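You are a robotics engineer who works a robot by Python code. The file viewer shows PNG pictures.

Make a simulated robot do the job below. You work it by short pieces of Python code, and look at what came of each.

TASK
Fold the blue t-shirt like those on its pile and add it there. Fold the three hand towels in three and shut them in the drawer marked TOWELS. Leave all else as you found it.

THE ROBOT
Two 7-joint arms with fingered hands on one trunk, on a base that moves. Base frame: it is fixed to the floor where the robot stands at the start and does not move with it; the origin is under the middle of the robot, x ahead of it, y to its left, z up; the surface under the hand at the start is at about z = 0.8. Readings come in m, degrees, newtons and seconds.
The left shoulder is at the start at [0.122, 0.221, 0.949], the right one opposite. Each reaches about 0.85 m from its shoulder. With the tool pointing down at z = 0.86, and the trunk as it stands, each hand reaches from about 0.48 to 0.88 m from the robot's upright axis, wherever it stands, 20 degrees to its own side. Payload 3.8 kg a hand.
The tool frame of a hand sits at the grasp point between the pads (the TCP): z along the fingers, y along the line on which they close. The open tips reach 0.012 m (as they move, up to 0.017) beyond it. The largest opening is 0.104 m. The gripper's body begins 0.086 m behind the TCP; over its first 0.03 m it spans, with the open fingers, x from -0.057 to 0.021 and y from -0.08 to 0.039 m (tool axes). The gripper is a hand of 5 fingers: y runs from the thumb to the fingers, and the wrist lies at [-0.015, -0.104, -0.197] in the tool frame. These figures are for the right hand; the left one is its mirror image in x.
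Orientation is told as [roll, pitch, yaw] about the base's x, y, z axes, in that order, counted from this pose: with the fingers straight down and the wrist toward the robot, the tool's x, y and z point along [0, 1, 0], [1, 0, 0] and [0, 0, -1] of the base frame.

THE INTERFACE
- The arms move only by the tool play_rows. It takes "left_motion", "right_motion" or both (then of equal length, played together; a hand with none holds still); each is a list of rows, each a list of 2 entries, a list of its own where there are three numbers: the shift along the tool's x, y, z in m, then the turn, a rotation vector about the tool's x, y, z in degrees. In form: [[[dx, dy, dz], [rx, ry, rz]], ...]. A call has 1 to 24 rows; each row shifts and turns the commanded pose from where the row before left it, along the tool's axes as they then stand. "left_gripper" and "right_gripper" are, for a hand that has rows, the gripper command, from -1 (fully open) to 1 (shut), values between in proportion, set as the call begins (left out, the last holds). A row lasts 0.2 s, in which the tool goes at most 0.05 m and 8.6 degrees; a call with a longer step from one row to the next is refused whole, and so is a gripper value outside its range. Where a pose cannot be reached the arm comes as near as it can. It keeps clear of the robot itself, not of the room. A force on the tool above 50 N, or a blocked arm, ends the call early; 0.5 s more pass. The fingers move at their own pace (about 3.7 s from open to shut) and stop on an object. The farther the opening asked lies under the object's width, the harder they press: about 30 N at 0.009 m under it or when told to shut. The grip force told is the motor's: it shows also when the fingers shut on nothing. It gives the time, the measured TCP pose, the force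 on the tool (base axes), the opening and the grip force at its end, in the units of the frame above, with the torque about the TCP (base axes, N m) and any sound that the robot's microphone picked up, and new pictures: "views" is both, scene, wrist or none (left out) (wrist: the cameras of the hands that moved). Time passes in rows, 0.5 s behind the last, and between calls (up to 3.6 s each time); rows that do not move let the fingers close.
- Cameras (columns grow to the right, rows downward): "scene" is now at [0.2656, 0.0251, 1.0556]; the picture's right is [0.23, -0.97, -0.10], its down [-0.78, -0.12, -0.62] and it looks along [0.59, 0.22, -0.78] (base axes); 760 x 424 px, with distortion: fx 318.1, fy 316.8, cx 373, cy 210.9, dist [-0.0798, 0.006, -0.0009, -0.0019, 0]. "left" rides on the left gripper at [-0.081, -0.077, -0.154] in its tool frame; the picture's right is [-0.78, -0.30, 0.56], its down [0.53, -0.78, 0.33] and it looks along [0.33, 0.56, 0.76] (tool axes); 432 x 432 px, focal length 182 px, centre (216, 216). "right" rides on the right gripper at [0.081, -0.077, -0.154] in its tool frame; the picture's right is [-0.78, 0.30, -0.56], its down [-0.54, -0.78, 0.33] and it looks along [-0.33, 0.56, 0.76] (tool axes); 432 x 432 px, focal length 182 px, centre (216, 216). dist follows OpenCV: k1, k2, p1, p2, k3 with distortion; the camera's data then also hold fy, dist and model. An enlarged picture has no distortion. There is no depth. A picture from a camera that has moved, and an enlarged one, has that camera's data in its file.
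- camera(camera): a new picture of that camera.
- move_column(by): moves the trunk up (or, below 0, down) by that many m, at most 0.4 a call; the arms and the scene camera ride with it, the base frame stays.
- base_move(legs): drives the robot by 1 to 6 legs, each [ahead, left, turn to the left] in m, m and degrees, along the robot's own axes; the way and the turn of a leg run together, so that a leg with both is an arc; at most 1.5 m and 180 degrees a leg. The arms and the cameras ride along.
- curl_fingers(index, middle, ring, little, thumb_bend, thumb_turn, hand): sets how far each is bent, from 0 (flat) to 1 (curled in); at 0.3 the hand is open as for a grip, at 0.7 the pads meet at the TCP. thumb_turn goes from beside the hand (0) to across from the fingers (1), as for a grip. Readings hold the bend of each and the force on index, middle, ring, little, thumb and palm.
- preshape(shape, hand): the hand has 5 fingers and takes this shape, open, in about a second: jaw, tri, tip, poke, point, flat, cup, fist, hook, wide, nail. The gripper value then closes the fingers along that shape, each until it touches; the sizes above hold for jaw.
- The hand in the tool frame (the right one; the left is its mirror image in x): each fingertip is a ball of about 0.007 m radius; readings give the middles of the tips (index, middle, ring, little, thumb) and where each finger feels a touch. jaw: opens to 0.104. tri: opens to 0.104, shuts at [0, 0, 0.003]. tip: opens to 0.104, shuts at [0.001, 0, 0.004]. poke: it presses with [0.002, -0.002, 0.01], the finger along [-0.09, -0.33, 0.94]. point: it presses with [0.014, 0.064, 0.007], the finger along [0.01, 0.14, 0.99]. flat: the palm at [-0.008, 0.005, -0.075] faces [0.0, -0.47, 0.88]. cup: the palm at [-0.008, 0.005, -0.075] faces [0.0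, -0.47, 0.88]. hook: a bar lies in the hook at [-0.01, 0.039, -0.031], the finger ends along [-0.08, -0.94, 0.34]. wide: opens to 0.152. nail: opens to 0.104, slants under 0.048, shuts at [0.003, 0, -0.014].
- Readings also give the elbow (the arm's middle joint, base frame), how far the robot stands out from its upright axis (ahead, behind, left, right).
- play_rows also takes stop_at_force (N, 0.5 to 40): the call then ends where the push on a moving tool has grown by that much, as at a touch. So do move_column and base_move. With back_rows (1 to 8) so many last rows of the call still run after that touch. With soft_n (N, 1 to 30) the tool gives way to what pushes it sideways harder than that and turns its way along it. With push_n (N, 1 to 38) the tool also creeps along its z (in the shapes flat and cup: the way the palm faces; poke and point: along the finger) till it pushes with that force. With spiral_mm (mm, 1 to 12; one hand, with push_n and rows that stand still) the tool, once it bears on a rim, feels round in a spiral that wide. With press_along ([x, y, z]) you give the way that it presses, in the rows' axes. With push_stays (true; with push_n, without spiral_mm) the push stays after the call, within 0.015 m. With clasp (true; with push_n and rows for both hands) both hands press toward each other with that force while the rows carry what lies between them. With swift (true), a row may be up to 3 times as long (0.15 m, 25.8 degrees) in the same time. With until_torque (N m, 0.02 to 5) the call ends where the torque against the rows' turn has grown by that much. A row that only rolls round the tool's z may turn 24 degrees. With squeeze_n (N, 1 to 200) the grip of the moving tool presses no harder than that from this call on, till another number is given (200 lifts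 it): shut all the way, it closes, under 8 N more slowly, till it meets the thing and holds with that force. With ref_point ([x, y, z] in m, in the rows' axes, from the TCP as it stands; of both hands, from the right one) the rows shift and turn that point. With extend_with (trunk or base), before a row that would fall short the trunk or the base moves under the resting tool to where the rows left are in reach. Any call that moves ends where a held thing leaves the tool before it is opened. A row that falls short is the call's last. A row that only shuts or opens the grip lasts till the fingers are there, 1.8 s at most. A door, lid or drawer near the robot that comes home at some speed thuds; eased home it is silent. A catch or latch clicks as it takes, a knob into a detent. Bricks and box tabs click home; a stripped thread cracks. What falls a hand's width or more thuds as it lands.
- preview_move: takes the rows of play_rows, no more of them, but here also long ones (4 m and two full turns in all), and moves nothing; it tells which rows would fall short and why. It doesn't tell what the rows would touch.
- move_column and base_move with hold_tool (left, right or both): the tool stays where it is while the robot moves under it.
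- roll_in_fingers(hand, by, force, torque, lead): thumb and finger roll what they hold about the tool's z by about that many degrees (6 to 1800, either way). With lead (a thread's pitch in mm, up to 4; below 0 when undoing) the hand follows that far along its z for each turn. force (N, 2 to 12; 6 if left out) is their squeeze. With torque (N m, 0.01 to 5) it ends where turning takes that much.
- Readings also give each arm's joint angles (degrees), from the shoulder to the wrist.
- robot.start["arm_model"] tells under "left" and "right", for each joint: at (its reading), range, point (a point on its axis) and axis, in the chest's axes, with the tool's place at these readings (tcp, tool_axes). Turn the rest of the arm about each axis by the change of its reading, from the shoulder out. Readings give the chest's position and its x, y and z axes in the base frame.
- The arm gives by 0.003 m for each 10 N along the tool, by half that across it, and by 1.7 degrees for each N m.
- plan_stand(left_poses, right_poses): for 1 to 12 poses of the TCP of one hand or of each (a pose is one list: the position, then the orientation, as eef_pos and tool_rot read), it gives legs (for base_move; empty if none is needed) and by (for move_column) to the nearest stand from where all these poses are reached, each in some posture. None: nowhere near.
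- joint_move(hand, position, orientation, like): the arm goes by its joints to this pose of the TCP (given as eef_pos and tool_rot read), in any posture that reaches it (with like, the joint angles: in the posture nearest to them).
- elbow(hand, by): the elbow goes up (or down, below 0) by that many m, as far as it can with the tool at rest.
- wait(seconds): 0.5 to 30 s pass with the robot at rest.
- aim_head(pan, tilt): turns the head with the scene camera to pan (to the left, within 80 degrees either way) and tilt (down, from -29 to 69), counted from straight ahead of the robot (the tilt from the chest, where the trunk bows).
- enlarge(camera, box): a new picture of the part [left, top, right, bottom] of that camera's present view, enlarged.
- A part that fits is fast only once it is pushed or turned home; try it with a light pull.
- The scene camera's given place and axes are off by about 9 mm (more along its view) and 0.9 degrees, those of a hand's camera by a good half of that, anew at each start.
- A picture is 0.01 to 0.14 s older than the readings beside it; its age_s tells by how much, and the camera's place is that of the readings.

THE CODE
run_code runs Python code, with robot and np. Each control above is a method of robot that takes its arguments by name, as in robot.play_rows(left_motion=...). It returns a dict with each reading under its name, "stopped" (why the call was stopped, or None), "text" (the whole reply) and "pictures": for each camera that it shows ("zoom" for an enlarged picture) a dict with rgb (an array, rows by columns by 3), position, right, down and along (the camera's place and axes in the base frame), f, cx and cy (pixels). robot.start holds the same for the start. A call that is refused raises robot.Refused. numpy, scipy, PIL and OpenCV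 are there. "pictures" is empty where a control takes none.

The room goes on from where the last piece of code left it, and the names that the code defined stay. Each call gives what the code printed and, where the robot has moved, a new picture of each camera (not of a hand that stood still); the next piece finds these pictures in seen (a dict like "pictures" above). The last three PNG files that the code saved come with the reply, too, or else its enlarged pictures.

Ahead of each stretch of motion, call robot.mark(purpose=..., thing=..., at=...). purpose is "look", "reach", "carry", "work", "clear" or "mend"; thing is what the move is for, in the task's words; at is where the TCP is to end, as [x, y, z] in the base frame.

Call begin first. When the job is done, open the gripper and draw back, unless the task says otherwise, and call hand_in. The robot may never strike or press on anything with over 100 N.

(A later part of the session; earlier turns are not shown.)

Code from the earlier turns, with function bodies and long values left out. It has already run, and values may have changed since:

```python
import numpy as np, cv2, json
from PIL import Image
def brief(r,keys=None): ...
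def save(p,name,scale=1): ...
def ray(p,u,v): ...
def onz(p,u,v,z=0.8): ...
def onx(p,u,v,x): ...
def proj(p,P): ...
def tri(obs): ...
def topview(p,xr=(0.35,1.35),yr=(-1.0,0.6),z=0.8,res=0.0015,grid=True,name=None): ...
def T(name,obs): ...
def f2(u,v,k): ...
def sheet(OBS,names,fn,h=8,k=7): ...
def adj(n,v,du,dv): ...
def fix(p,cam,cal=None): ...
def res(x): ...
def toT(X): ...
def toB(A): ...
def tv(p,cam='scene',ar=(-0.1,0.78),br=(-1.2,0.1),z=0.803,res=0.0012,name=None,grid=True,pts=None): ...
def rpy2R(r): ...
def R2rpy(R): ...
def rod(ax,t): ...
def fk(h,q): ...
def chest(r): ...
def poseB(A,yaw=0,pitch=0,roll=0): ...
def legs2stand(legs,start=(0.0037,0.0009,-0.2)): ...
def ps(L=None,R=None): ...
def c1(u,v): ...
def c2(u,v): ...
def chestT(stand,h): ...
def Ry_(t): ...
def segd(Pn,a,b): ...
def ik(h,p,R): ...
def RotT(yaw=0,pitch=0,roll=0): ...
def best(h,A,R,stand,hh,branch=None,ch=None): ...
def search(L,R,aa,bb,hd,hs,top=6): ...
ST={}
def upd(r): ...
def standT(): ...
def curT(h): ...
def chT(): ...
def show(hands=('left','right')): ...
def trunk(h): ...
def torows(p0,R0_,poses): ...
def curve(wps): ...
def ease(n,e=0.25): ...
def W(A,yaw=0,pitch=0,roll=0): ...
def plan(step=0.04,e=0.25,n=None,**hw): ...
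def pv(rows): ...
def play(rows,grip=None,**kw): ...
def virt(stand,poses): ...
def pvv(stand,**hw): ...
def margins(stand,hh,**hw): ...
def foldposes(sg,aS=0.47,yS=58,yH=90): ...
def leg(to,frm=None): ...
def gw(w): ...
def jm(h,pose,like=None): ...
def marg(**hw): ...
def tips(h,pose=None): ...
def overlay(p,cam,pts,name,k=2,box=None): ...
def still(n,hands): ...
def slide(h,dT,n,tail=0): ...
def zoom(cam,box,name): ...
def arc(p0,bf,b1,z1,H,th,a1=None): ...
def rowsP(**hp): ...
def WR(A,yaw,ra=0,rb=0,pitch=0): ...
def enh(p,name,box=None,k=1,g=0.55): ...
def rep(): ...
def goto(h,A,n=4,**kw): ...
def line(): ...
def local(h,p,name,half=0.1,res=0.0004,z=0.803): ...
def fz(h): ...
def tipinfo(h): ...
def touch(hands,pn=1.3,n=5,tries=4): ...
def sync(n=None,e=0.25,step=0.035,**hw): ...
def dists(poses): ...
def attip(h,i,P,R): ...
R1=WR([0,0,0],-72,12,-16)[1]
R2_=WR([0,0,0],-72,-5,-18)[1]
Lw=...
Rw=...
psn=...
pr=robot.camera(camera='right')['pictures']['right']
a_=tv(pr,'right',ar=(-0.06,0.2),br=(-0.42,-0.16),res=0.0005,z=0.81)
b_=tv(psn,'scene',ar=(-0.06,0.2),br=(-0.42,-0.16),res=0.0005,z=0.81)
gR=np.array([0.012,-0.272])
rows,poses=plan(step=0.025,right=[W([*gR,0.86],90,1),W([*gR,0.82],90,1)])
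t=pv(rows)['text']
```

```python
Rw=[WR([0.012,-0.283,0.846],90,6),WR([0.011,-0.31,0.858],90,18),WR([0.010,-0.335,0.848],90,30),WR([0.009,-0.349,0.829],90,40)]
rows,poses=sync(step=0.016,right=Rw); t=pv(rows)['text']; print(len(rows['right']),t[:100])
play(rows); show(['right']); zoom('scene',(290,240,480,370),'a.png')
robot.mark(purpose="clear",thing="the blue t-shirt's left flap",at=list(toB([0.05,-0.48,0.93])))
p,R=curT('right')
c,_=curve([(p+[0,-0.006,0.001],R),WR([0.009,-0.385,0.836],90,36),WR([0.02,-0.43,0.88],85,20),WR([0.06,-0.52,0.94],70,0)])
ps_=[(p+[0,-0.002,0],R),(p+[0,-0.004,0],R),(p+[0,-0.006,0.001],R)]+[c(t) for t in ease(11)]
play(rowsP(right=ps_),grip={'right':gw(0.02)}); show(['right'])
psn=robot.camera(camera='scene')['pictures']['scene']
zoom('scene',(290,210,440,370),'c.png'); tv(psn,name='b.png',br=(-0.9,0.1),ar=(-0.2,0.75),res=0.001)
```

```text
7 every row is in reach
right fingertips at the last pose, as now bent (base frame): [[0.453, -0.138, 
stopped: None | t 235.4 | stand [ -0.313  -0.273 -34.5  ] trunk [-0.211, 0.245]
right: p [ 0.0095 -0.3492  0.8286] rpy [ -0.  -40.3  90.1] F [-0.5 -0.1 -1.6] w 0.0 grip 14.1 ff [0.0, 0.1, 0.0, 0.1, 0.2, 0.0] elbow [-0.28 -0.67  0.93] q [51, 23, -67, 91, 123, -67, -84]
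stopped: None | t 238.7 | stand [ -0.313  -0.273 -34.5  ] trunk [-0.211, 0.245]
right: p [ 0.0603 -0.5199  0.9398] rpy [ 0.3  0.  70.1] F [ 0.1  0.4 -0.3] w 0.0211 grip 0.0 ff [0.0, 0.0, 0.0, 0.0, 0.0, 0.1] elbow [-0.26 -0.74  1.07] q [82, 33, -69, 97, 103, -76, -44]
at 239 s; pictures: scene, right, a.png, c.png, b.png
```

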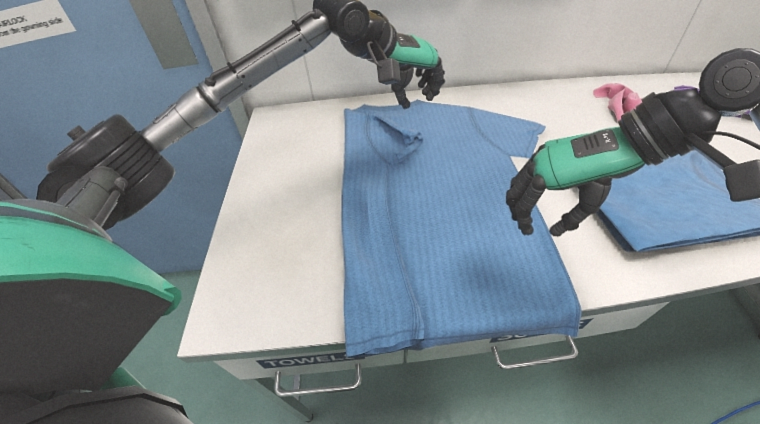

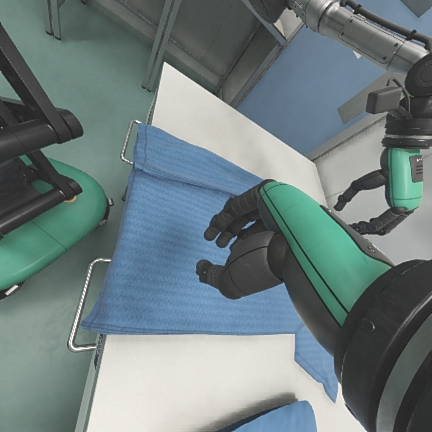

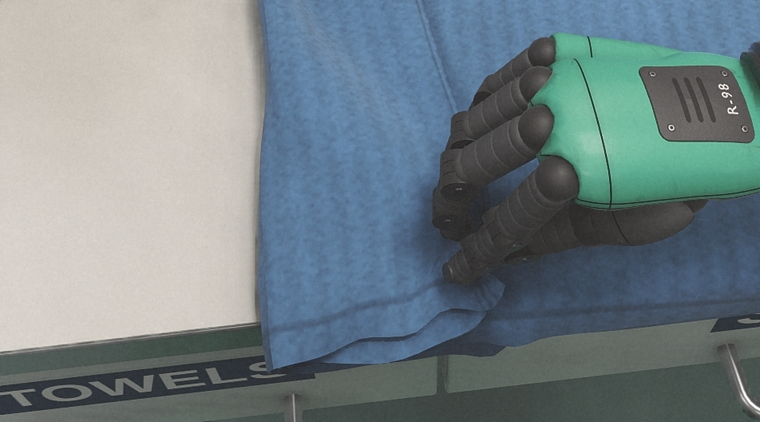

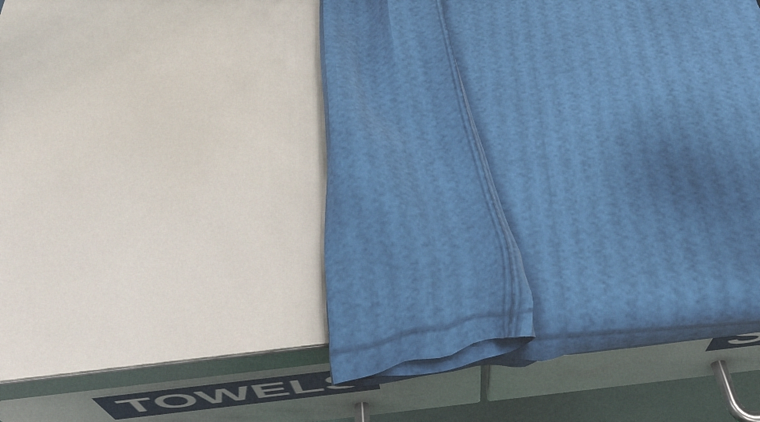

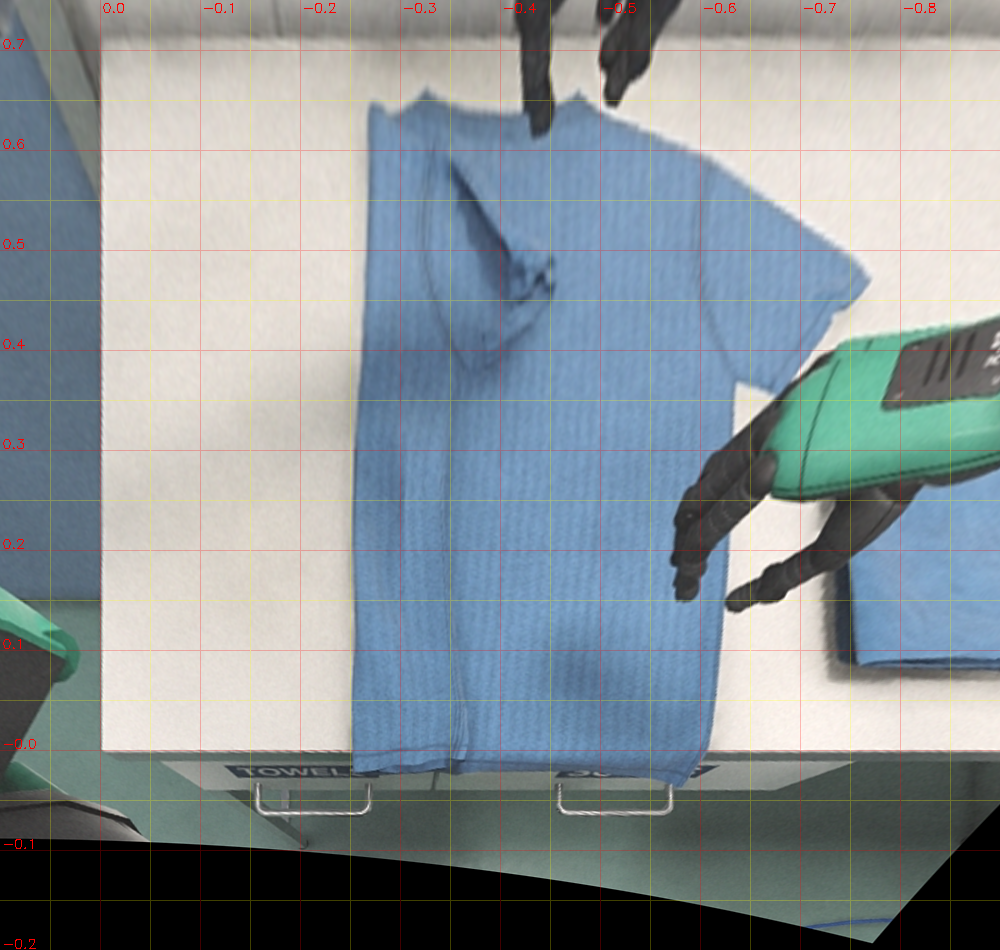

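```python
zS=zoom('scene',(360,105,440,170),'a.png'); zL=zoom('left',(205,240,325,360),'b.png'); enh(zL,'b.png',None,2,0.9)
```

```text
at 239 s; pictures: a.png, b.png
```

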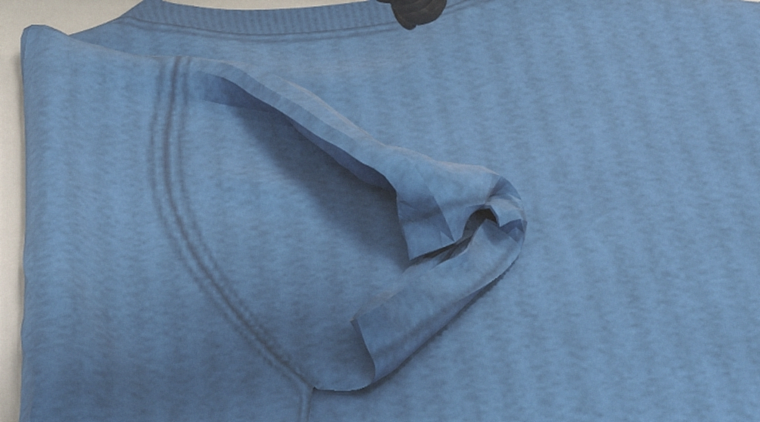

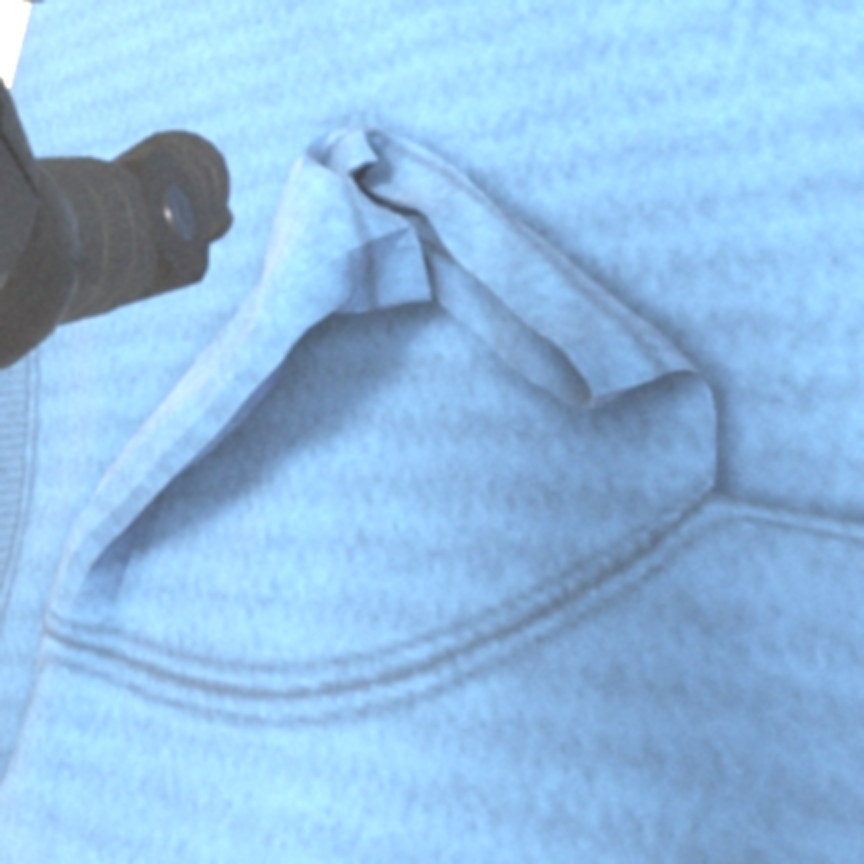

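```python
fS,fL=fix(zS,'scene'),fix(zL,'left')
for n,a,b in[('top corner',(410,259),(432/2,299/2)),('cuff pt',(454,243),(415/2,228/2)),('rim',(397,195),(332/2,314/2)),('low corner',(351,321),(592/2,404/2)),('knot',(500,222),(378/2,160/2)),('pit',(313,388),(717/2,490/2))]:
    X,e=tri([(fS,*a),(fL,*b)]); print(n,toT(X),e, 'left only at that z',toT(onz(fL,*b,X[2])))
```

```text
top corner [ 0.4422 -0.4084  0.8069] [0.0003, 0.0003] left only at that z [ 0.4422 -0.4081  0.8069]
cuff pt [ 0.4392 -0.424   0.8141] [0.0004, 0.0004] left only at that z [ 0.4391 -0.4236  0.8141]
rim [ 0.4614 -0.4061  0.8221] [0.0007, 0.0007] left only at that z [ 0.4613 -0.4054  0.8221]
low corner [ 0.3965 -0.3805  0.8171] [0.0, 0.0] left only at that z [ 0.3965 -0.3805  0.8171]
knot [ 0.4483 -0.4427  0.8145] [0.0005, 0.0005] left only at that z [ 0.4481 -0.4422  0.8145]
pit [ 0.3827 -0.3649  0.8002] [0.0, 0.0] left only at that z [ 0.3827 -0.3648  0.8002]
at 239 s; pictures: none, as the robot has not moved
```

```python
gL=np.array([0.447,-0.413])
robot.mark(purpose="work",thing="lay out the blue t-shirt's left sleeve",at=list(toB([0.482,-0.48,0.826])))
rows,poses=plan(step=0.022,left=[W([*gL,0.86],-25,0),W([*gL,0.8195],-20,0)]); t=pv(rows)['text']; print(t[:60]); marg(left=[W([*gL,0.8195],-20,0),WR([0.482,-0.482,0.83],-40,10,-22)])
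play(rows,grip={'left':gw(0.018)},squeeze_n=14); show(['left'])
zoom('left',(170,190,290,310),'a.png')
play(still(5,['left']),grip={'left':1},squeeze_n=14); show(['left']); tipinfo('left')
zoom('left',(170,190,290,310),'b.png')
```

```text
every row is in reach
left fingertips at the last pose, as n
left [(54, 0.57), (25, 0.59)]
stopped: None | t 242.2 | stand [ -0.313  -0.273 -34.5  ] trunk [-0.211, 0.245]
left: p [ 0.4474 -0.4126  0.8199] rpy [  0.1  -0.3 -19.9] F [ 0.2 -0.2  0.3] w 0.0188 grip 0.0 ff [0.1, 0.0, 0.1, 0.0, 0.0, 0.1] elbow [ 0.13 -0.12  1.02] q [69, 36, -54, 61, 40, -61, 37]
stopped: None | t 244.7 | stand [ -0.313  -0.273 -34.5  ] trunk [-0.211, 0.245]
left: p [ 0.4474 -0.4126  0.8198] rpy [  0.1  -0.3 -20. ] F [0.2 0.1 0.7] w 0.0 grip 14.0 ff [0.0, 0.0, 0.0, 0.0, 0.0, 0.0] elbow [ 0.13 -0.12  1.02] q [69, 36, -54, 61, 40, -61, 36]
   tips [[-0.0082, 0.0053, 0.0054], [0.01, -0.0013, 0.0037], [0.0003, -0.0052, 0.004]] z [0.8144 0.8161 0.8158]
at 245 s; pictures: scene, left, a.png, b.png
```

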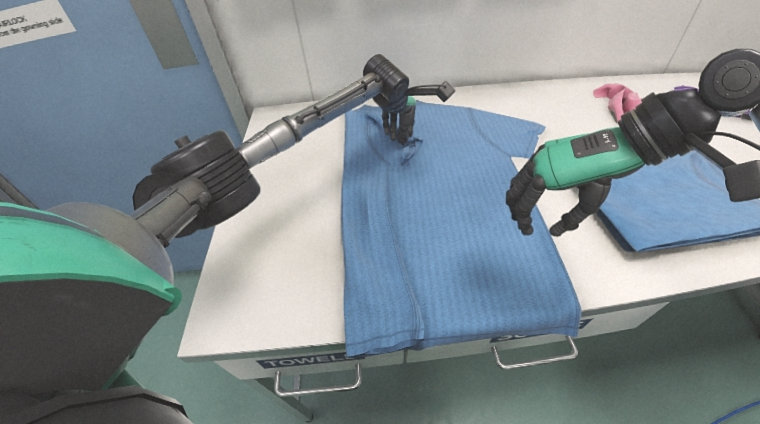

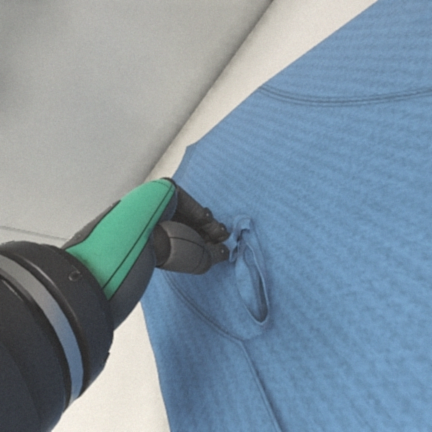

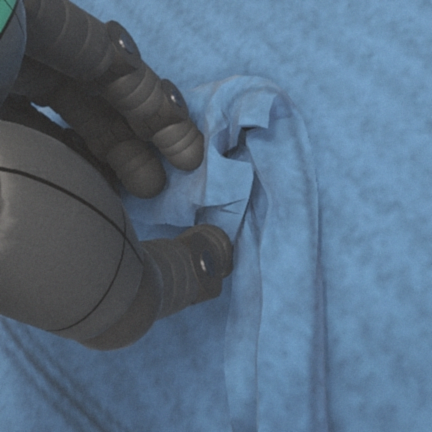

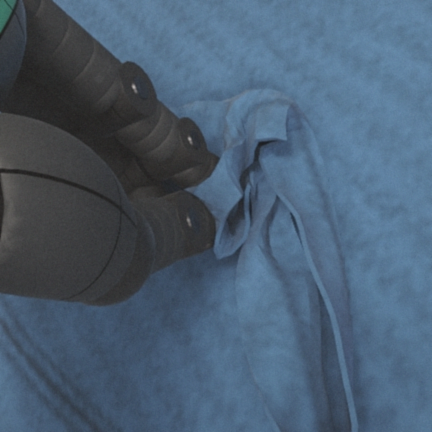

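```python
Lw=[WR([0.452,-0.42,0.845],-24,2,-4),WR([0.468,-0.448,0.853],-32,6,-13),WR([0.482,-0.472,0.833],-40,12,-22)]
rows,poses=sync(step=0.016,left=Lw); t=pv(rows)['text']; print(len(rows['left']),t[:100])
play(rows); show(['left']); zoom('scene',(330,90,480,190),'a.png'); zoom('left',(170,190,320,340),'b.png')
```

```text
6 every row is in reach
left fingertips at the last pose, as now bent (base frame): [[0.953, -0.186, 0
stopped: None | t 246.4 | stand [ -0.313  -0.273 -34.5  ] trunk [-0.211, 0.245]
left: p [ 0.482  -0.4724  0.8327] rpy [ 23.2  -9.  -39.5] F [-0.7  1.1  1. ] w 0.0 grip 13.9 ff [0.1, 0.1, 0.0, 0.0, 0.1, 0.0] elbow [ 0.12 -0.19  1.03] q [76, 23, -64, 47, 24, -50, 23]
at 246 s; pictures: scene, left, a.png, b.png
```

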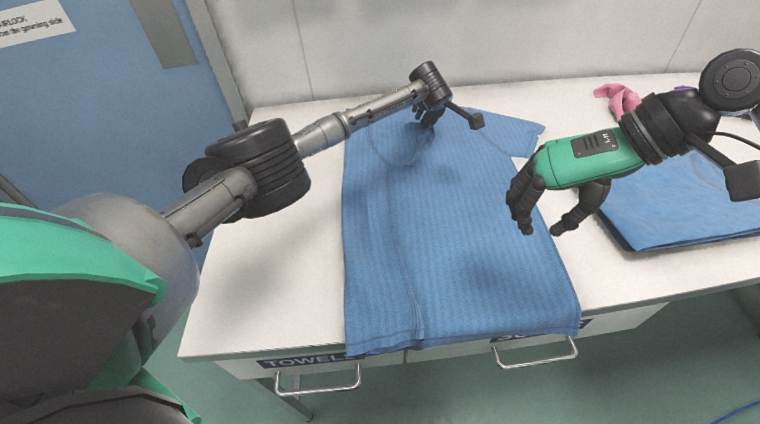

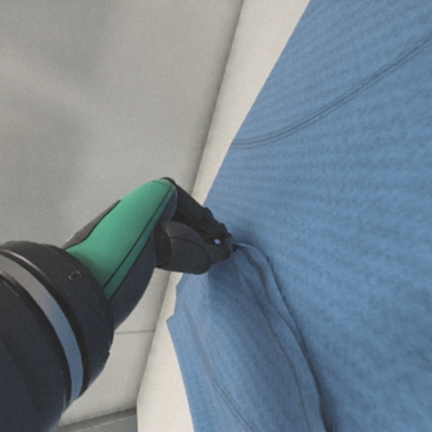

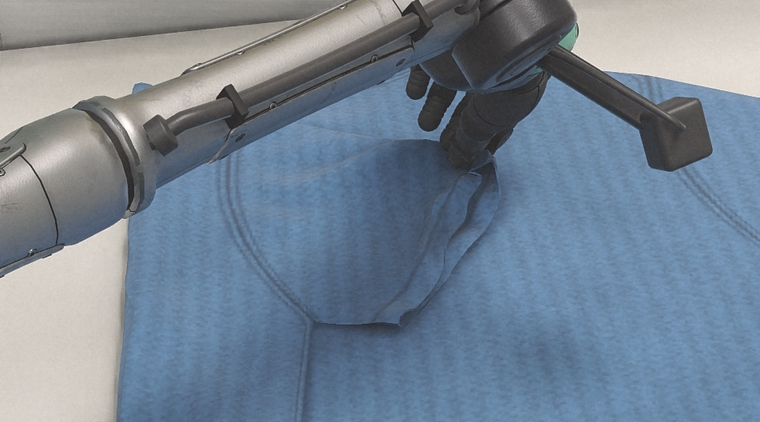

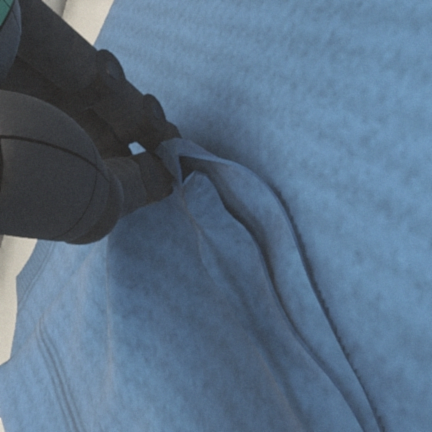

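```python
import time
p=robot.camera(camera='scene')['pictures']['scene']
save(p['rgb'],'s.png') if False else None
tv(p,ar=(-0.1,0.72),br=(-0.95,0.0),name='top.png')
show()
```

```text
stopped: None | t 246.4 | stand [ -0.313  -0.273 -34.5  ] trunk [-0.211, 0.245]
left: p [ 0.482  -0.4724  0.8327] rpy [ 23.2  -9.  -39.5] F [-0.7  1.1  1. ] w 0.0 grip 13.9 ff [0.1, 0.1, 0.0, 0.0, 0.1, 0.0] elbow [ 0.12 -0.19  1.03] q [76, 23, -64, 47, 24, -50, 23]
right: p [ 0.0604 -0.5197  0.9399] rpy [ 0.2  0.  70.2] F [-0.1  0.4 -0.4] w 0.0211 grip 0.1 ff [0.0, 0.1, 0.1, 0.1, 0.0, 0.1] elbow [-0.26 -0.74  1.07] q [82, 33, -69, 97, 103, -76, -44]
at 246 s; pictures: top.png
```

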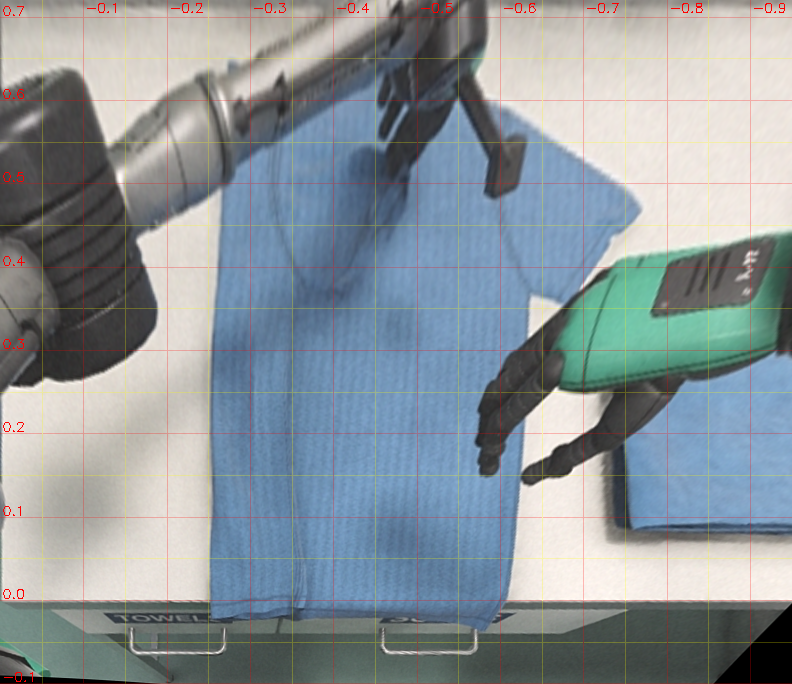

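```python
pl=robot.camera(camera='left')['pictures']['left']
Image.fromarray(cv2.resize(pl['rgb'],None,fx=2,fy=2,interpolation=cv2.INTER_CUBIC)).save('l.png')
uv=proj(fix(p,'scene'),toB(curT('left')[0])); print(uv)
u,v=uv[0]
pz=zoom('scene',(int(u-90),int(v-50),int(u+90),int(v+70)),'z.png')
print(np.round(tips('left'),3))
```

```text
[[428.7454 123.625 ]]
[[ 0.484 -0.481  0.825]
 [ 0.488 -0.463  0.833]
 [ 0.496 -0.451  0.844]
 [ 0.502 -0.444  0.86 ]
 [ 0.48  -0.468  0.829]]
at 246 s; pictures: l.png, z.png
```

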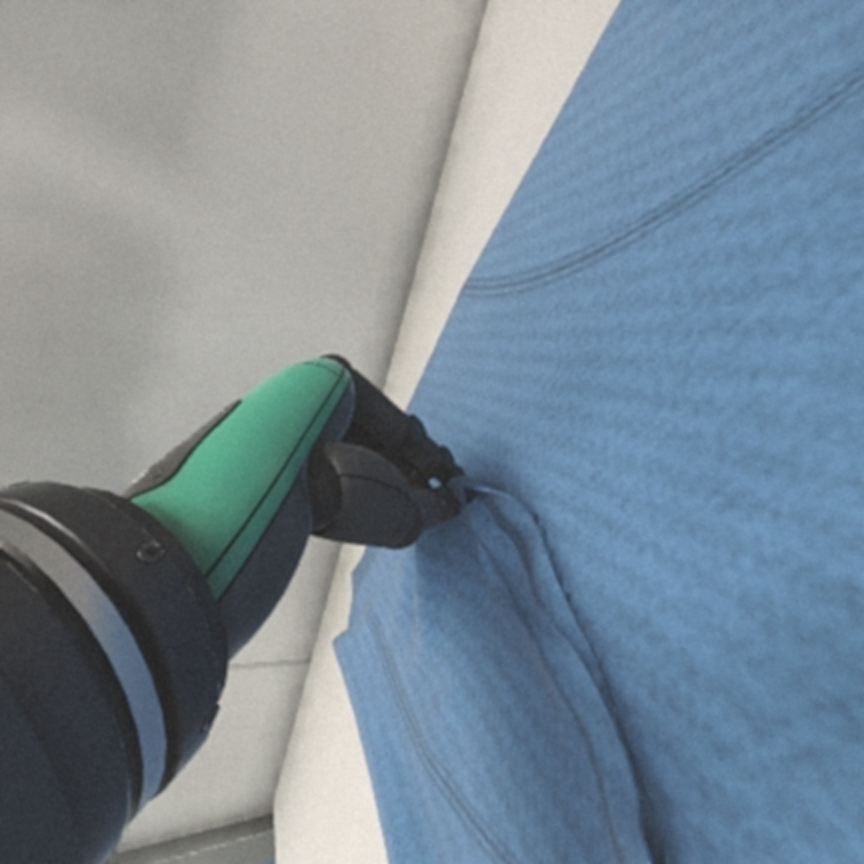

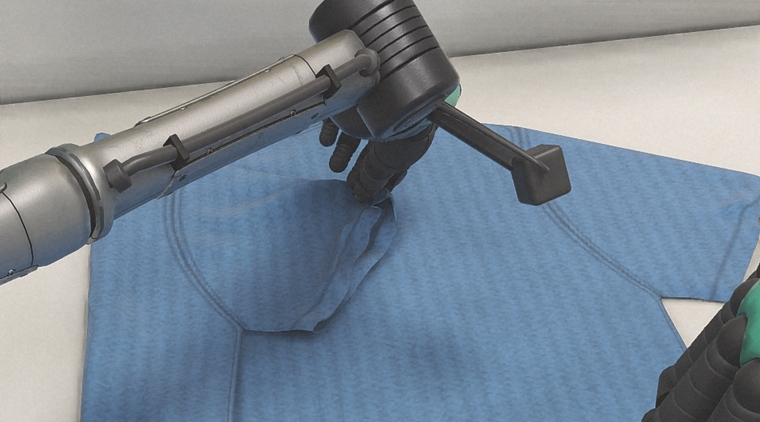

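```python
def srch(L,R,aa,bb,hd,hs,top=6,branch=-1):
    out=[]
    for a in aa:
      for b in bb:
        for t in hd:
          for hh in hs:
            ms=[];ok=True
            for h,ps_ in(('left',L),('right',R)):
                for p_,R_ in ps_:
                    m=best(h,p_,R_,(a,b,t),hh,branch=branch)[0]; ms.append(round(float(m)))
                    if m<-5: ok=False;break
                if not ok: break
            if ok: out.append((min(ms),round(a,3),round(b,3),t,hh,ms))
    out.sort(key=lambda o:-o[0])
    for o in out[:top]: print('  ',o)
    return out
t0=time.time()
for yr,yf in((97,60),(80,45),(65,40)):
    R=[W((0.465,-0.745,0.815),yr,-1),WR((0.465,-0.535,0.97),(yr+yf)/2,-10,-12),WR((0.47,-0.30,0.835),yf,-20,-22)]
    L=[W((0.015,-0.585,0.815),-100,-1),WR((0.015,-0.52,0.88),-95,-18),WR((0.015,-0.435,0.83),-90,-35)]
    print(yr,yf); srch(L,R,[-0.31,-0.28],[-0.42,-0.46,-0.50],[15,25,35],[0.1,0.15],top=5)
print(time.time()-t0)
```

```text
97 60
80 45
   (15, -0.28, -0.5, 35, 0.1, [15, 16, 41, 21, 48, 51])
   (5, -0.28, -0.46, 35, 0.1, [7, 11, 38, 5, 47, 51])
   (5, -0.28, -0.5, 25, 0.1, [14, 15, 38, 5, 52, 38])
   (1, -0.28, -0.5, 35, 0.15, [16, 28, 48, 1, 55, 49])
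65 40
   (16, -0.28, -0.5, 35, 0.15, [16, 28, 48, 28, 56, 49])
   (15, -0.28, -0.5, 35, 0.1, [15, 16, 41, 45, 49, 50])
   (14, -0.28, -0.5, 25, 0.1, [14, 15, 38, 33, 53, 37])
   (12, -0.31, -0.5, 35, 0.1, [12, 26, 42, 20, 51, 53])
   (10, -0.28, -0.46, 25, 0.1, [16, 10, 38, 19, 52, 46])
1.6836163997650146
at 246 s; pictures: none, as the robot has not moved
```

```python
S1=(-0.285,-0.50,32)
for yf,ra,rb in((40,-20,-22),(60,-15,-25),(70,-15,-25),(80,-10,-28),(60,-25,-25)):
    print(yf,ra,rb,end=' '); margins(S1,0.15,right=[W((0.465,-0.745,0.815),65,-1),W((0.465,-0.745,0.815),72,-1),WR((0.47,-0.30,0.835),yf,ra,rb)])
margins(S1,0.15,left=[W((0.015,-0.585,0.815),y,-1) for y in(-90,-100,-110)]+[WR((0.015,-0.435,0.83),y,-35) for y in(-80,-90,-100)])
s0=standT()
for Lp,Rp in(((W((0.15,-0.45,0.93),-80)),W((0.2,-0.72,0.95),60)),((W((0.2,-0.43,0.93),-70)),W((0.25,-0.70,0.95),50))):
    for t in(0,0.33,0.66,1):
        st=s0+(np.array(S1)-s0)*t
        print(np.round(st,2)); margins(st,0.15,left=[Lp],right=[Rp])
```

```text
40 -20 -22 right [(19, 0.6), (6, 0.61), (34, 0.59)]
60 -15 -25 right [(19, 0.6), (6, 0.61), (43, 0.58)]
70 -15 -25 right [(19, 0.6), (6, 0.61), (35, 0.59)]
80 -10 -28 right [(19, 0.6), (6, 0.61), (38, 0.58)]
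60 -25 -25 right [(19, 0.6), (6, 0.61), (23, 0.6)]
left [(20, 0.45), (18, 0.47), (15, 0.49), (52, 0.42), (55, 0.44), (52, 0.45)]
[ -0.31  -0.27 -34.5 ]
left [(38, 0.37)]
right [(-125, 0.65)]
[ -0.3   -0.35 -12.56]
left [(51, 0.41)]
right [(48, 0.52)]
[-0.29 -0.42  9.39]
left [(47, 0.45)]
right [(49, 0.41)]
[-0.28 -0.5  32.  ]
left [(28, 0.51)]
right [(24, 0.33)]
[ -0.31  -0.27 -34.5 ]
left [(44, 0.38)]
right [(-127, 0.67)]
[ -0.3   -0.35 -12.56]
left [(59, 0.43)]
right [(49, 0.54)]
[-0.29 -0.42  9.39]
left [(46, 0.48)]
right [(56, 0.43)]
[-0.28 -0.5  32.  ]
left [(24, 0.54)]
right [(30, 0.34)]
at 246 s; pictures: none, as the robot has not moved
```

```python
for Lp,Rp in(((W((0.15,-0.41,0.93),-78)),W((0.17,-0.64,0.95),55)),((W((0.15,-0.41,0.93),-78)),W((0.18,-0.62,0.93),50)),((W((0.15,-0.41,0.93),-78)),W((0.15,-0.66,0.92),60))):
    for t in(0,0.5,1):
        st=s0+(np.array(S1)-s0)*t
        print(np.round(st,2),[ (round(float(b[0])),round(float(b[2]),2)) for b in (best('left',*Lp,st,0.15,branch=-1),best('right',*Rp,st,0.15,branch=-1))])
print(leg(S1))
```

```text
[ -0.31  -0.27 -34.5 ] [(30, 0.34), (43, 0.58)]
[-0.3  -0.39 -1.25] [(53, 0.41), (48, 0.4)]
[-0.28 -0.5  32.  ] [(33, 0.5), (3, 0.26)]
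[ -0.31  -0.27 -34.5 ] [(30, 0.34), (44, 0.57)]
[-0.3  -0.39 -1.25] [(53, 0.41), (46, 0.39)]
[-0.28 -0.5  32.  ] [(33, 0.5), (1, 0.25)]
[ -0.31  -0.27 -34.5 ] [(30, 0.34), (41, 0.58)]
[-0.3  -0.39 -1.25] [(53, 0.41), (47, 0.39)]
[-0.28 -0.5  32.  ] [(33, 0.5), (2, 0.26)]
[0.0351, -0.2392, 66.5]
at 246 s; pictures: none, as the robot has not moved
```

```python
pL,RL=curT('left')
robot.mark(purpose='clear',thing='blue t-shirt',at=list(toB([0.15,-0.47,0.94])))
out=np.array([0.6,-0.8,0])
first=[(pL+out*0.003*i+np.array([0,0,0.001*i]),RL) for i in range(1,6)]
f,Lc=curve([first[-1],(pL+out*0.03+np.array([0,0,0.04]),RL),WR((0.40,-0.49,0.935),-55,5,-10),W((0.15,-0.47,0.94),-90)])
n=int(np.ceil(Lc/0.04))
PL=first+[f(t) for t in ease(n)]
fr,_=curve([curT('right'),W((-0.02,-0.78,0.96),35)])
PR=[curT('right')]*5+[fr(t) for t in ease(n)]
rows=rowsP(left=PL,right=PR)
print(len(PL),max(np.linalg.norm(r_[0]) for h in rows for r_ in rows[h]),max(np.linalg.norm(r_[1]) for h in rows for r_ in rows[h]))
print(pv(rows)['text'])
marg(left=PL[::4],right=PR[::4])
```

```text
16 0.052235116540503675 7.96099145835492
every row is in reach
left fingertips at the last pose, as now bent (base frame): [[0.615, -0.24, 0.934], [0.632, -0.231, 0.936], [0.65, -0.227, 0.939], [0.665, -0.228, 0.951], [0.622, -0.227, 0.936]]
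right fingertips at the last pose, as now bent (base frame): [[0.517, -0.554, 0.957], [0.529, -0.566, 0.957], [0.541, -0.578, 0.961], [0.554, -0.586, 0.973], [0.497, -0.583, 0.958]]
left [(24, 0.6), (14, 0.61), (58, 0.56), (60, 0.45)]
right [(48, 0.45), (48, 0.45), (49, 0.44), (47, 0.46)]
at 246 s; pictures: scene
```

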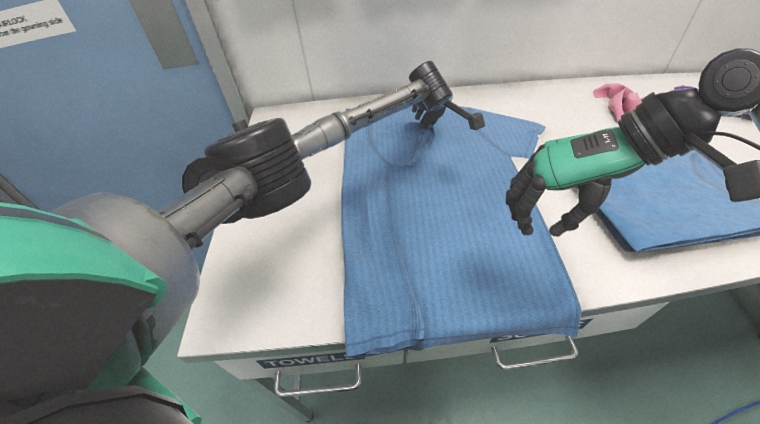

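```python
n+=1
PL=first+[f(t) for t in ease(n)]; PR=[curT('right')]*5+[fr(t) for t in ease(n)]
rows=rowsP(left=PL,right=PR)
r=play(rows,grip={'left':gw(0.03),'right':gw(0.03)})
show()
p=robot.camera(camera='scene')['pictures']['scene']
tv(p,ar=(-0.1,0.72),br=(-0.95,0.0),name='top.png');
```

```text
stopped: None | t 250.2 | stand [ -0.313  -0.273 -34.5  ] trunk [-0.211, 0.245]
left: p [ 0.1498 -0.4689  0.9399] rpy [  0.   -0.3 -90.1] F [ 0.1 -0.3 -0.2] w 0.031 grip 0.0 ff [0.0, 0.0, 0.0, 0.1, 0.1, 0.0] elbow [ 0.12 -0.05  1.03] q [66, 49, -50, 113, 76, -73, -2]
right: p [-0.0204 -0.7809  0.9611] rpy [-0.4  0.  35. ] F [ 0.   0.1 -0.2] w 0.0302 grip 0.1 ff [0.0, 0.1, 0.0, 0.1, 0.1, 0.0] elbow [-0.41 -0.78  1.1 ] q [80, 64, -61, 93, 107, -75, -44]
at 250 s; pictures: scene, right, left, top.png
```

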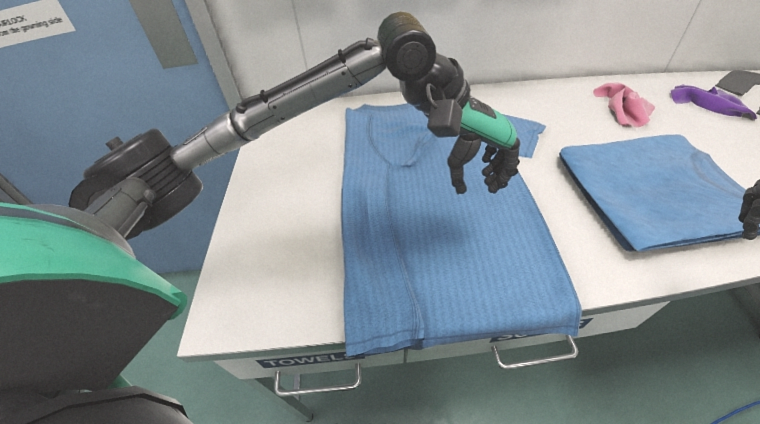

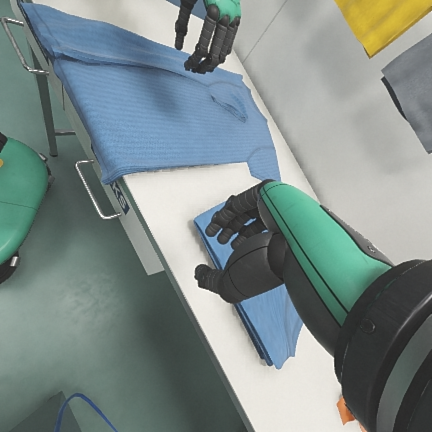

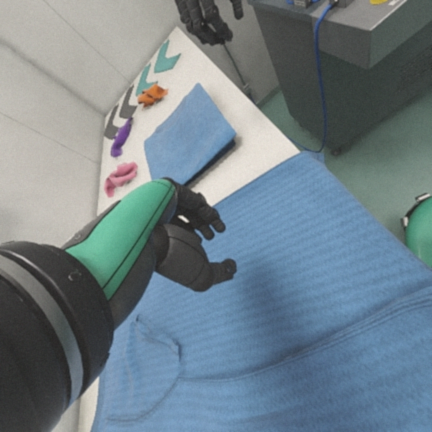

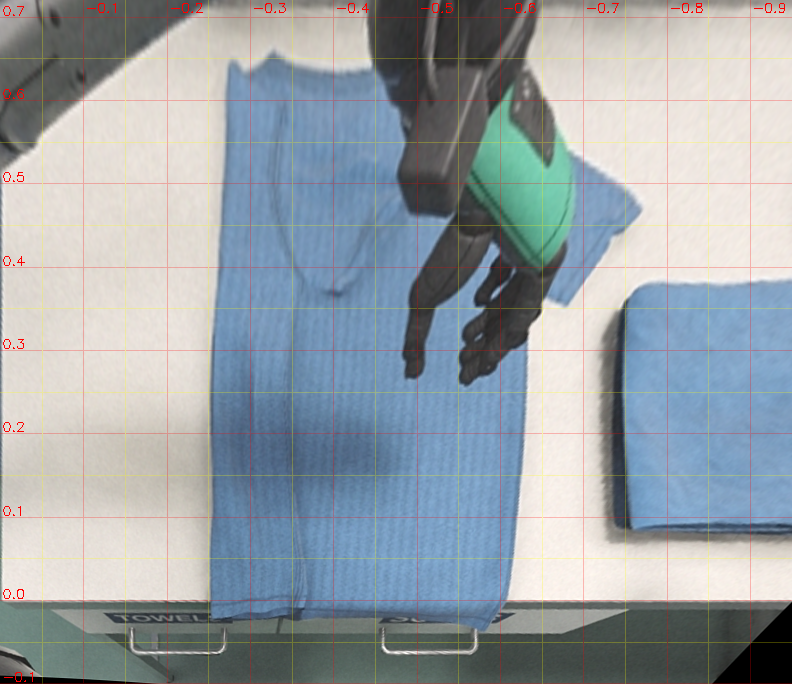

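```python
robot.mark(purpose='reach',thing='blue t-shirt',at=list(toB([0.465,-0.745,0.85])))
r=upd(robot.base_move(legs=[leg(S1)])); print(r['stopped'])
r=upd(robot.aim_head(pan=-32,tilt=40))
show()
p=r['pictures']['scene']
tv(p,ar=(-0.1,0.72),br=(-0.95,0.0),name='top.png');
```

```text
None
stopped: None | t 255.2 | stand [-0.288 -0.497 31.2  ] trunk [-0.211, 0.246]
left: p [ 0.0843 -0.1565  0.94  ] rpy [ -0.1  -0.2 -24.5] F [ 0.2 -0.1  0.1] w 0.031 grip 0.0 ff [0.1, 0.1, 0.0, 0.0, 0.0, 0.0] elbow [-0.3  -0.01  1.03] q [66, 49, -50, 113, 76, -73, -2]
right: p [ 0.2976 -0.4406  0.9612] rpy [ -0.4   0.1 100.7] F [-0.1  0.1 -0.4] w 0.0302 grip 0.0 ff [0.1, 0.1, 0.0, 0.0, 0.1, 0.0] elbow [ 0.13 -0.8   1.1 ] q [80, 64, -61, 93, 107, -75, -44]
at 255 s; pictures: scene, right, left, top.png
```

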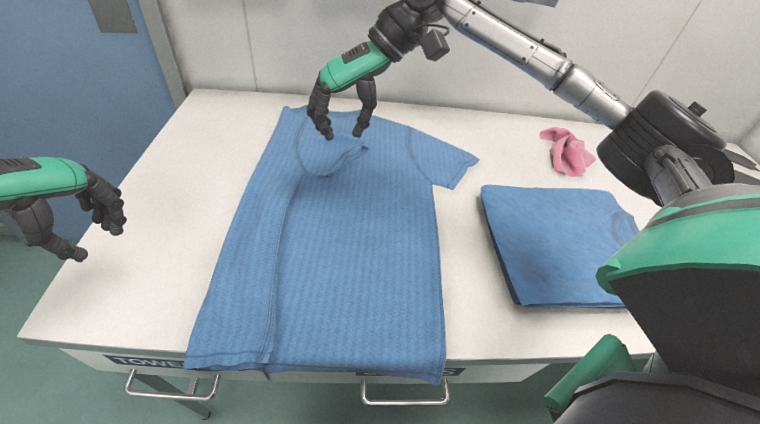

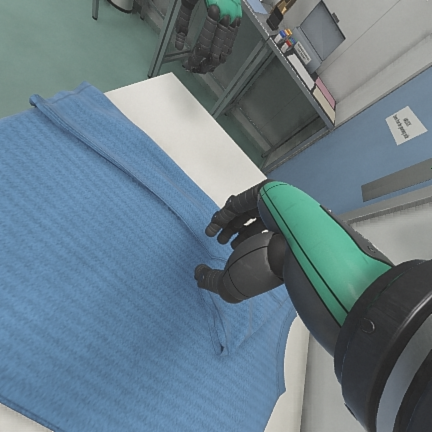

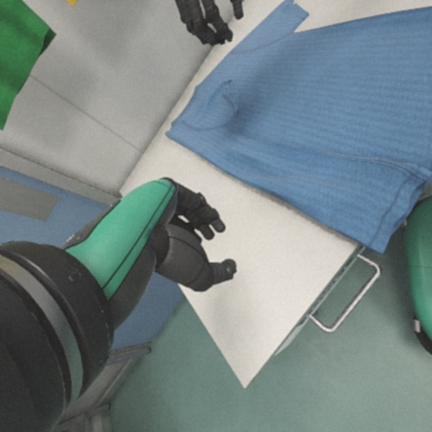

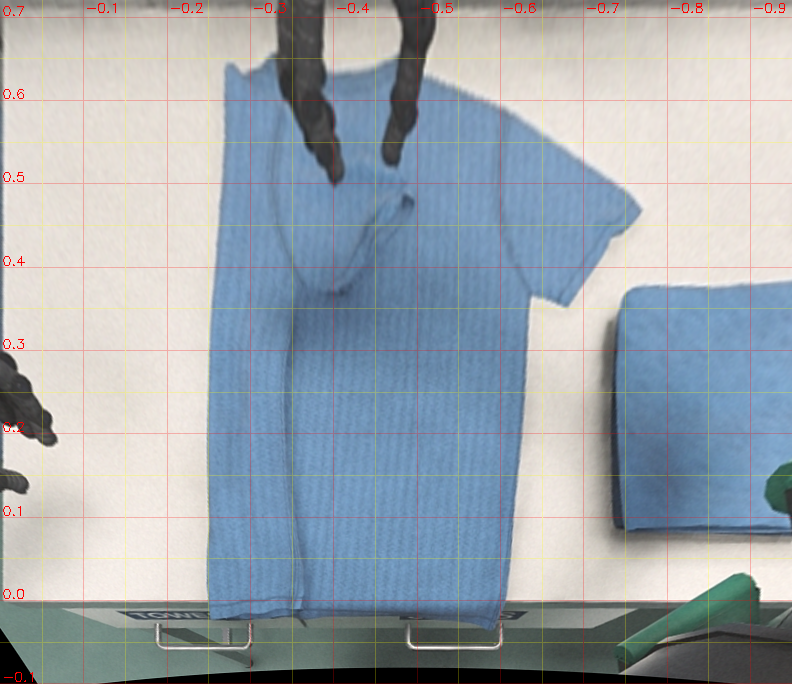

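```python
z1=zoom('scene',(410,130,510,200),'z1.png')
z2=zoom('scene',(380,320,500,400),'z2.png')
tv(z1,ar=(0.33,0.55),br=(-0.82,-0.6),res=0.0003,name='t1.png',z=0.806);
```

```text
at 255 s; pictures: z1.png, z2.png, t1.png
```

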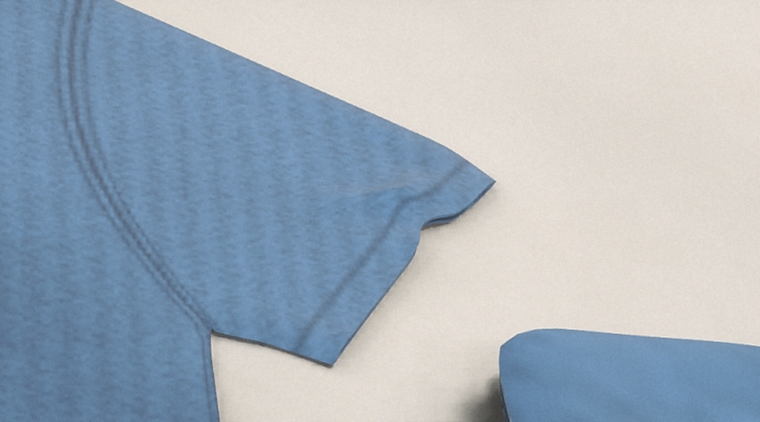

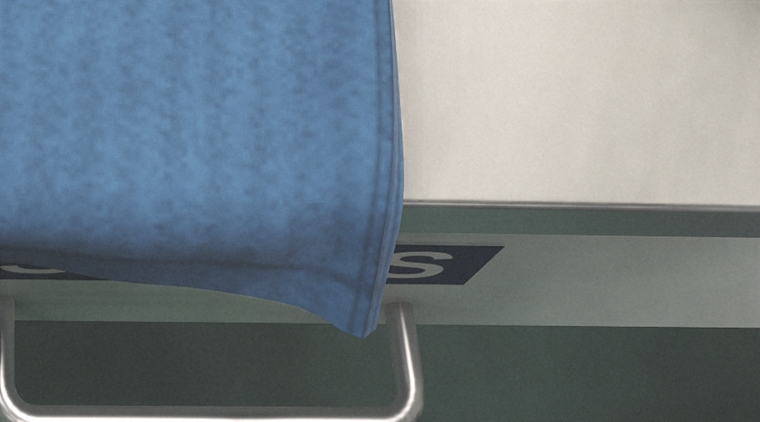

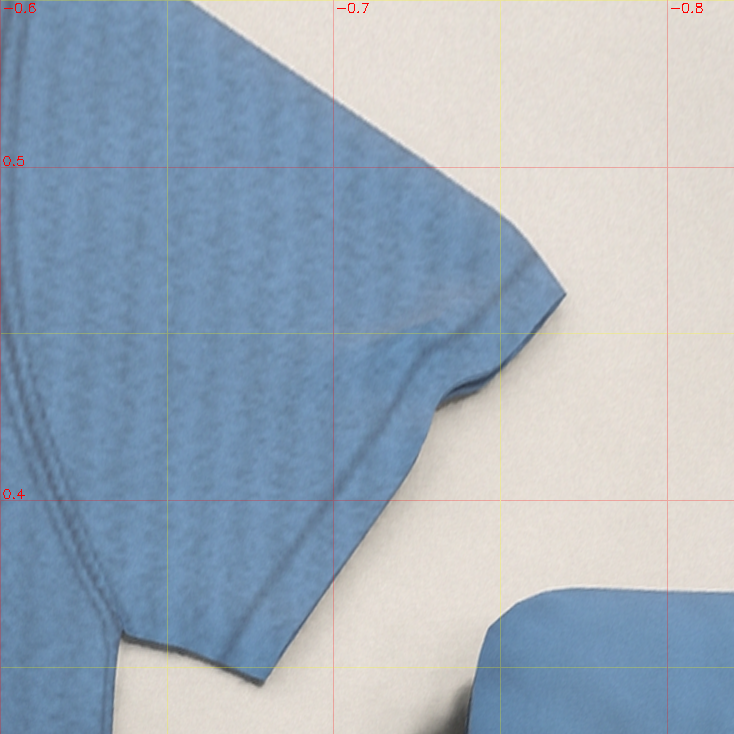

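```python
robot.mark(purpose='reach',thing='blue t-shirt',at=list(toB([0.467,-0.738,0.815])))
GR=W((0.467,-0.738,0.838),65,-1); GL=W((0.024,-0.582,0.838),-100,-1)
rows,poses=sync(step=0.04,left=[W((0.04,-0.50,0.90),-88),GL],right=[W((0.44,-0.70,0.89),70),GR])
print(len(rows['left'])); t_=pv(rows)['text']; print(t_[:200])
if t_.startswith('every'):
    r=play(rows); show()
    pl=robot.camera(camera='left')['pictures']['left']; pr=robot.camera(camera='right')['pictures']['right']
    local('left',pl,'ll.png',z=0.806); local('right',pr,'lr.png',z=0.806)
```

```text
12
every row is in reach
left fingertips at the last pose, as now bent (base frame): [[0.513, -0.389, 0.834], [0.53, -0.389, 0.834], [0.546, -0.39, 0.838], [0.561, -0.392, 0.85], [0.519, -0.344, 0.834]]

stopped: None | t 258.2 | stand [-0.288 -0.497 31.2  ] trunk [-0.211, 0.246]
left: p [ 0.024  -0.5821  0.8384] rpy [   0.    -0.8 -100. ] F [ 0.1 -0.1  0. ] w 0.031 grip 0.2 ff [0.1, 0.0, 0.1, 0.0, 0.0, 0.1] elbow [-0.11 -0.2   1.  ] q [72, -5, -85, 94, 86, -68, -38]
right: p [ 0.4666 -0.7378  0.8382] rpy [-0.2 -0.9 65.2] F [-0.1 -0.2 -0.3] w 0.0302 grip 0.1 ff [0.0, 0.0, 0.0, 0.0, 0.1, 0.0] elbow [ 0.11 -0.83  1.08] q [68, 70, -61, 44, 119, -67, -72]
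at 258 s; pictures: scene, right, left, ll.png, lr.png
```

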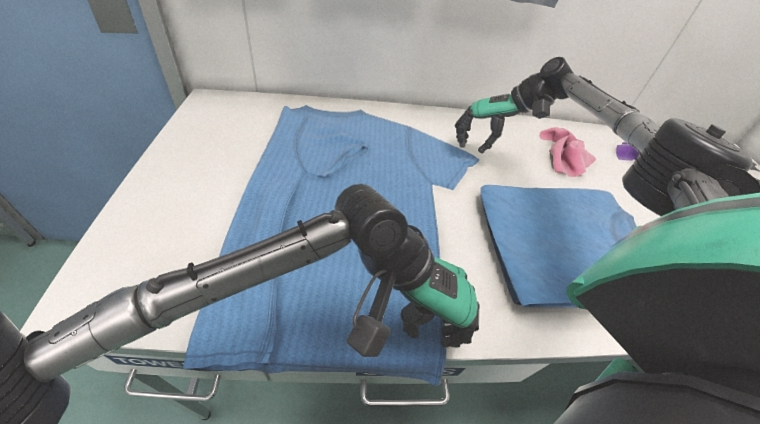

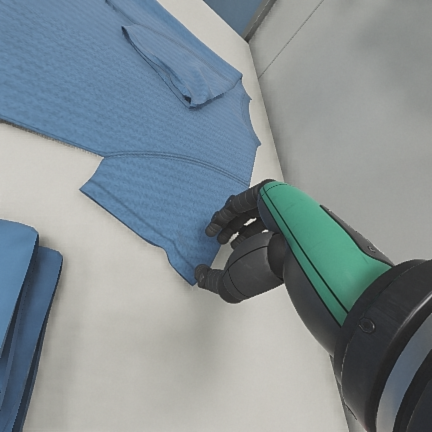

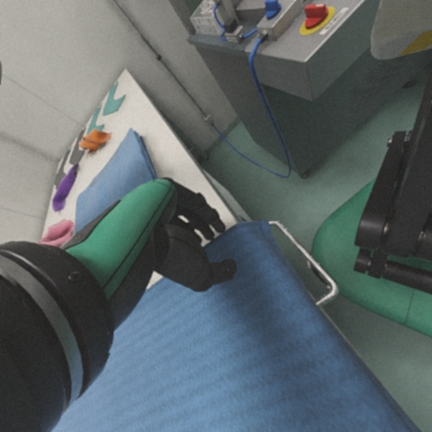

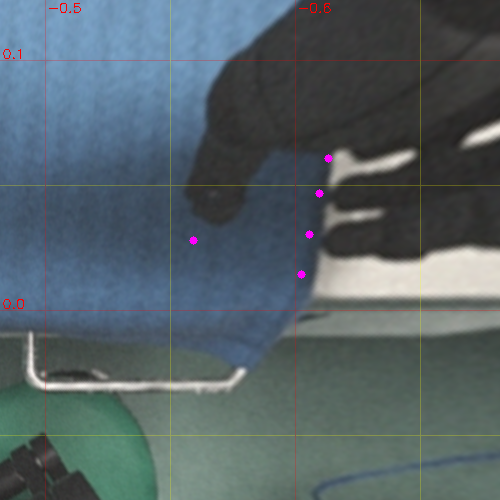

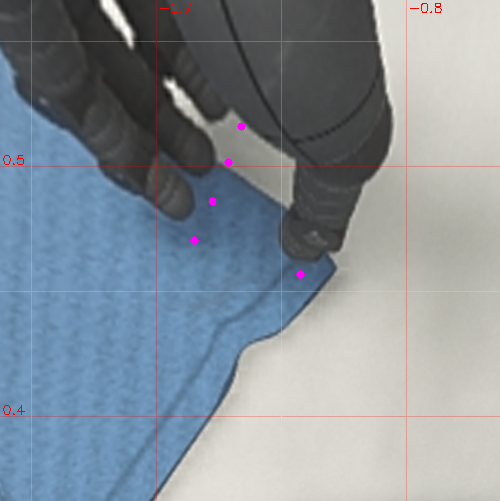

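```python
rows={'left':slide('left',np.array([0.024,-0.583,0.8165])-curT('left')[0],3),'right':slide('right',np.array([0.467,-0.7395,0.8165])-curT('right')[0],3)}
r=play(rows); show()
touch(['left','right'])
```

```text
stopped: None | t 259.4 | stand [-0.288 -0.497 31.2  ] trunk [-0.211, 0.246]
left: p [ 0.0245 -0.5832  0.8168] rpy [  0.   -0.9 -99.9] F [0.2 0.4 1.6] w 0.0311 grip 0.0 ff [0.0, 0.0, 0.0, 0.0, 0.1, 0.0] elbow [-0.11 -0.2   0.99] q [70, -5, -87, 92, 84, -66, -40]
right: p [ 0.4678 -0.739   0.8163] rpy [-0.2 -0.9 65.2] F [-0.2  0.3 -0.4] w 0.0302 grip 0.0 ff [0.0, 0.0, 0.0, 0.1, 0.0, 0.0] elbow [ 0.11 -0.82  1.07] q [66, 68, -60, 41, 120, -66, -75]
touch [('left', 0.8167, 1.2), ('right', 0.813, -0.4)]
touch [('right', 0.8107, 1.2)]
at 262 s; pictures: scene, right, left
```

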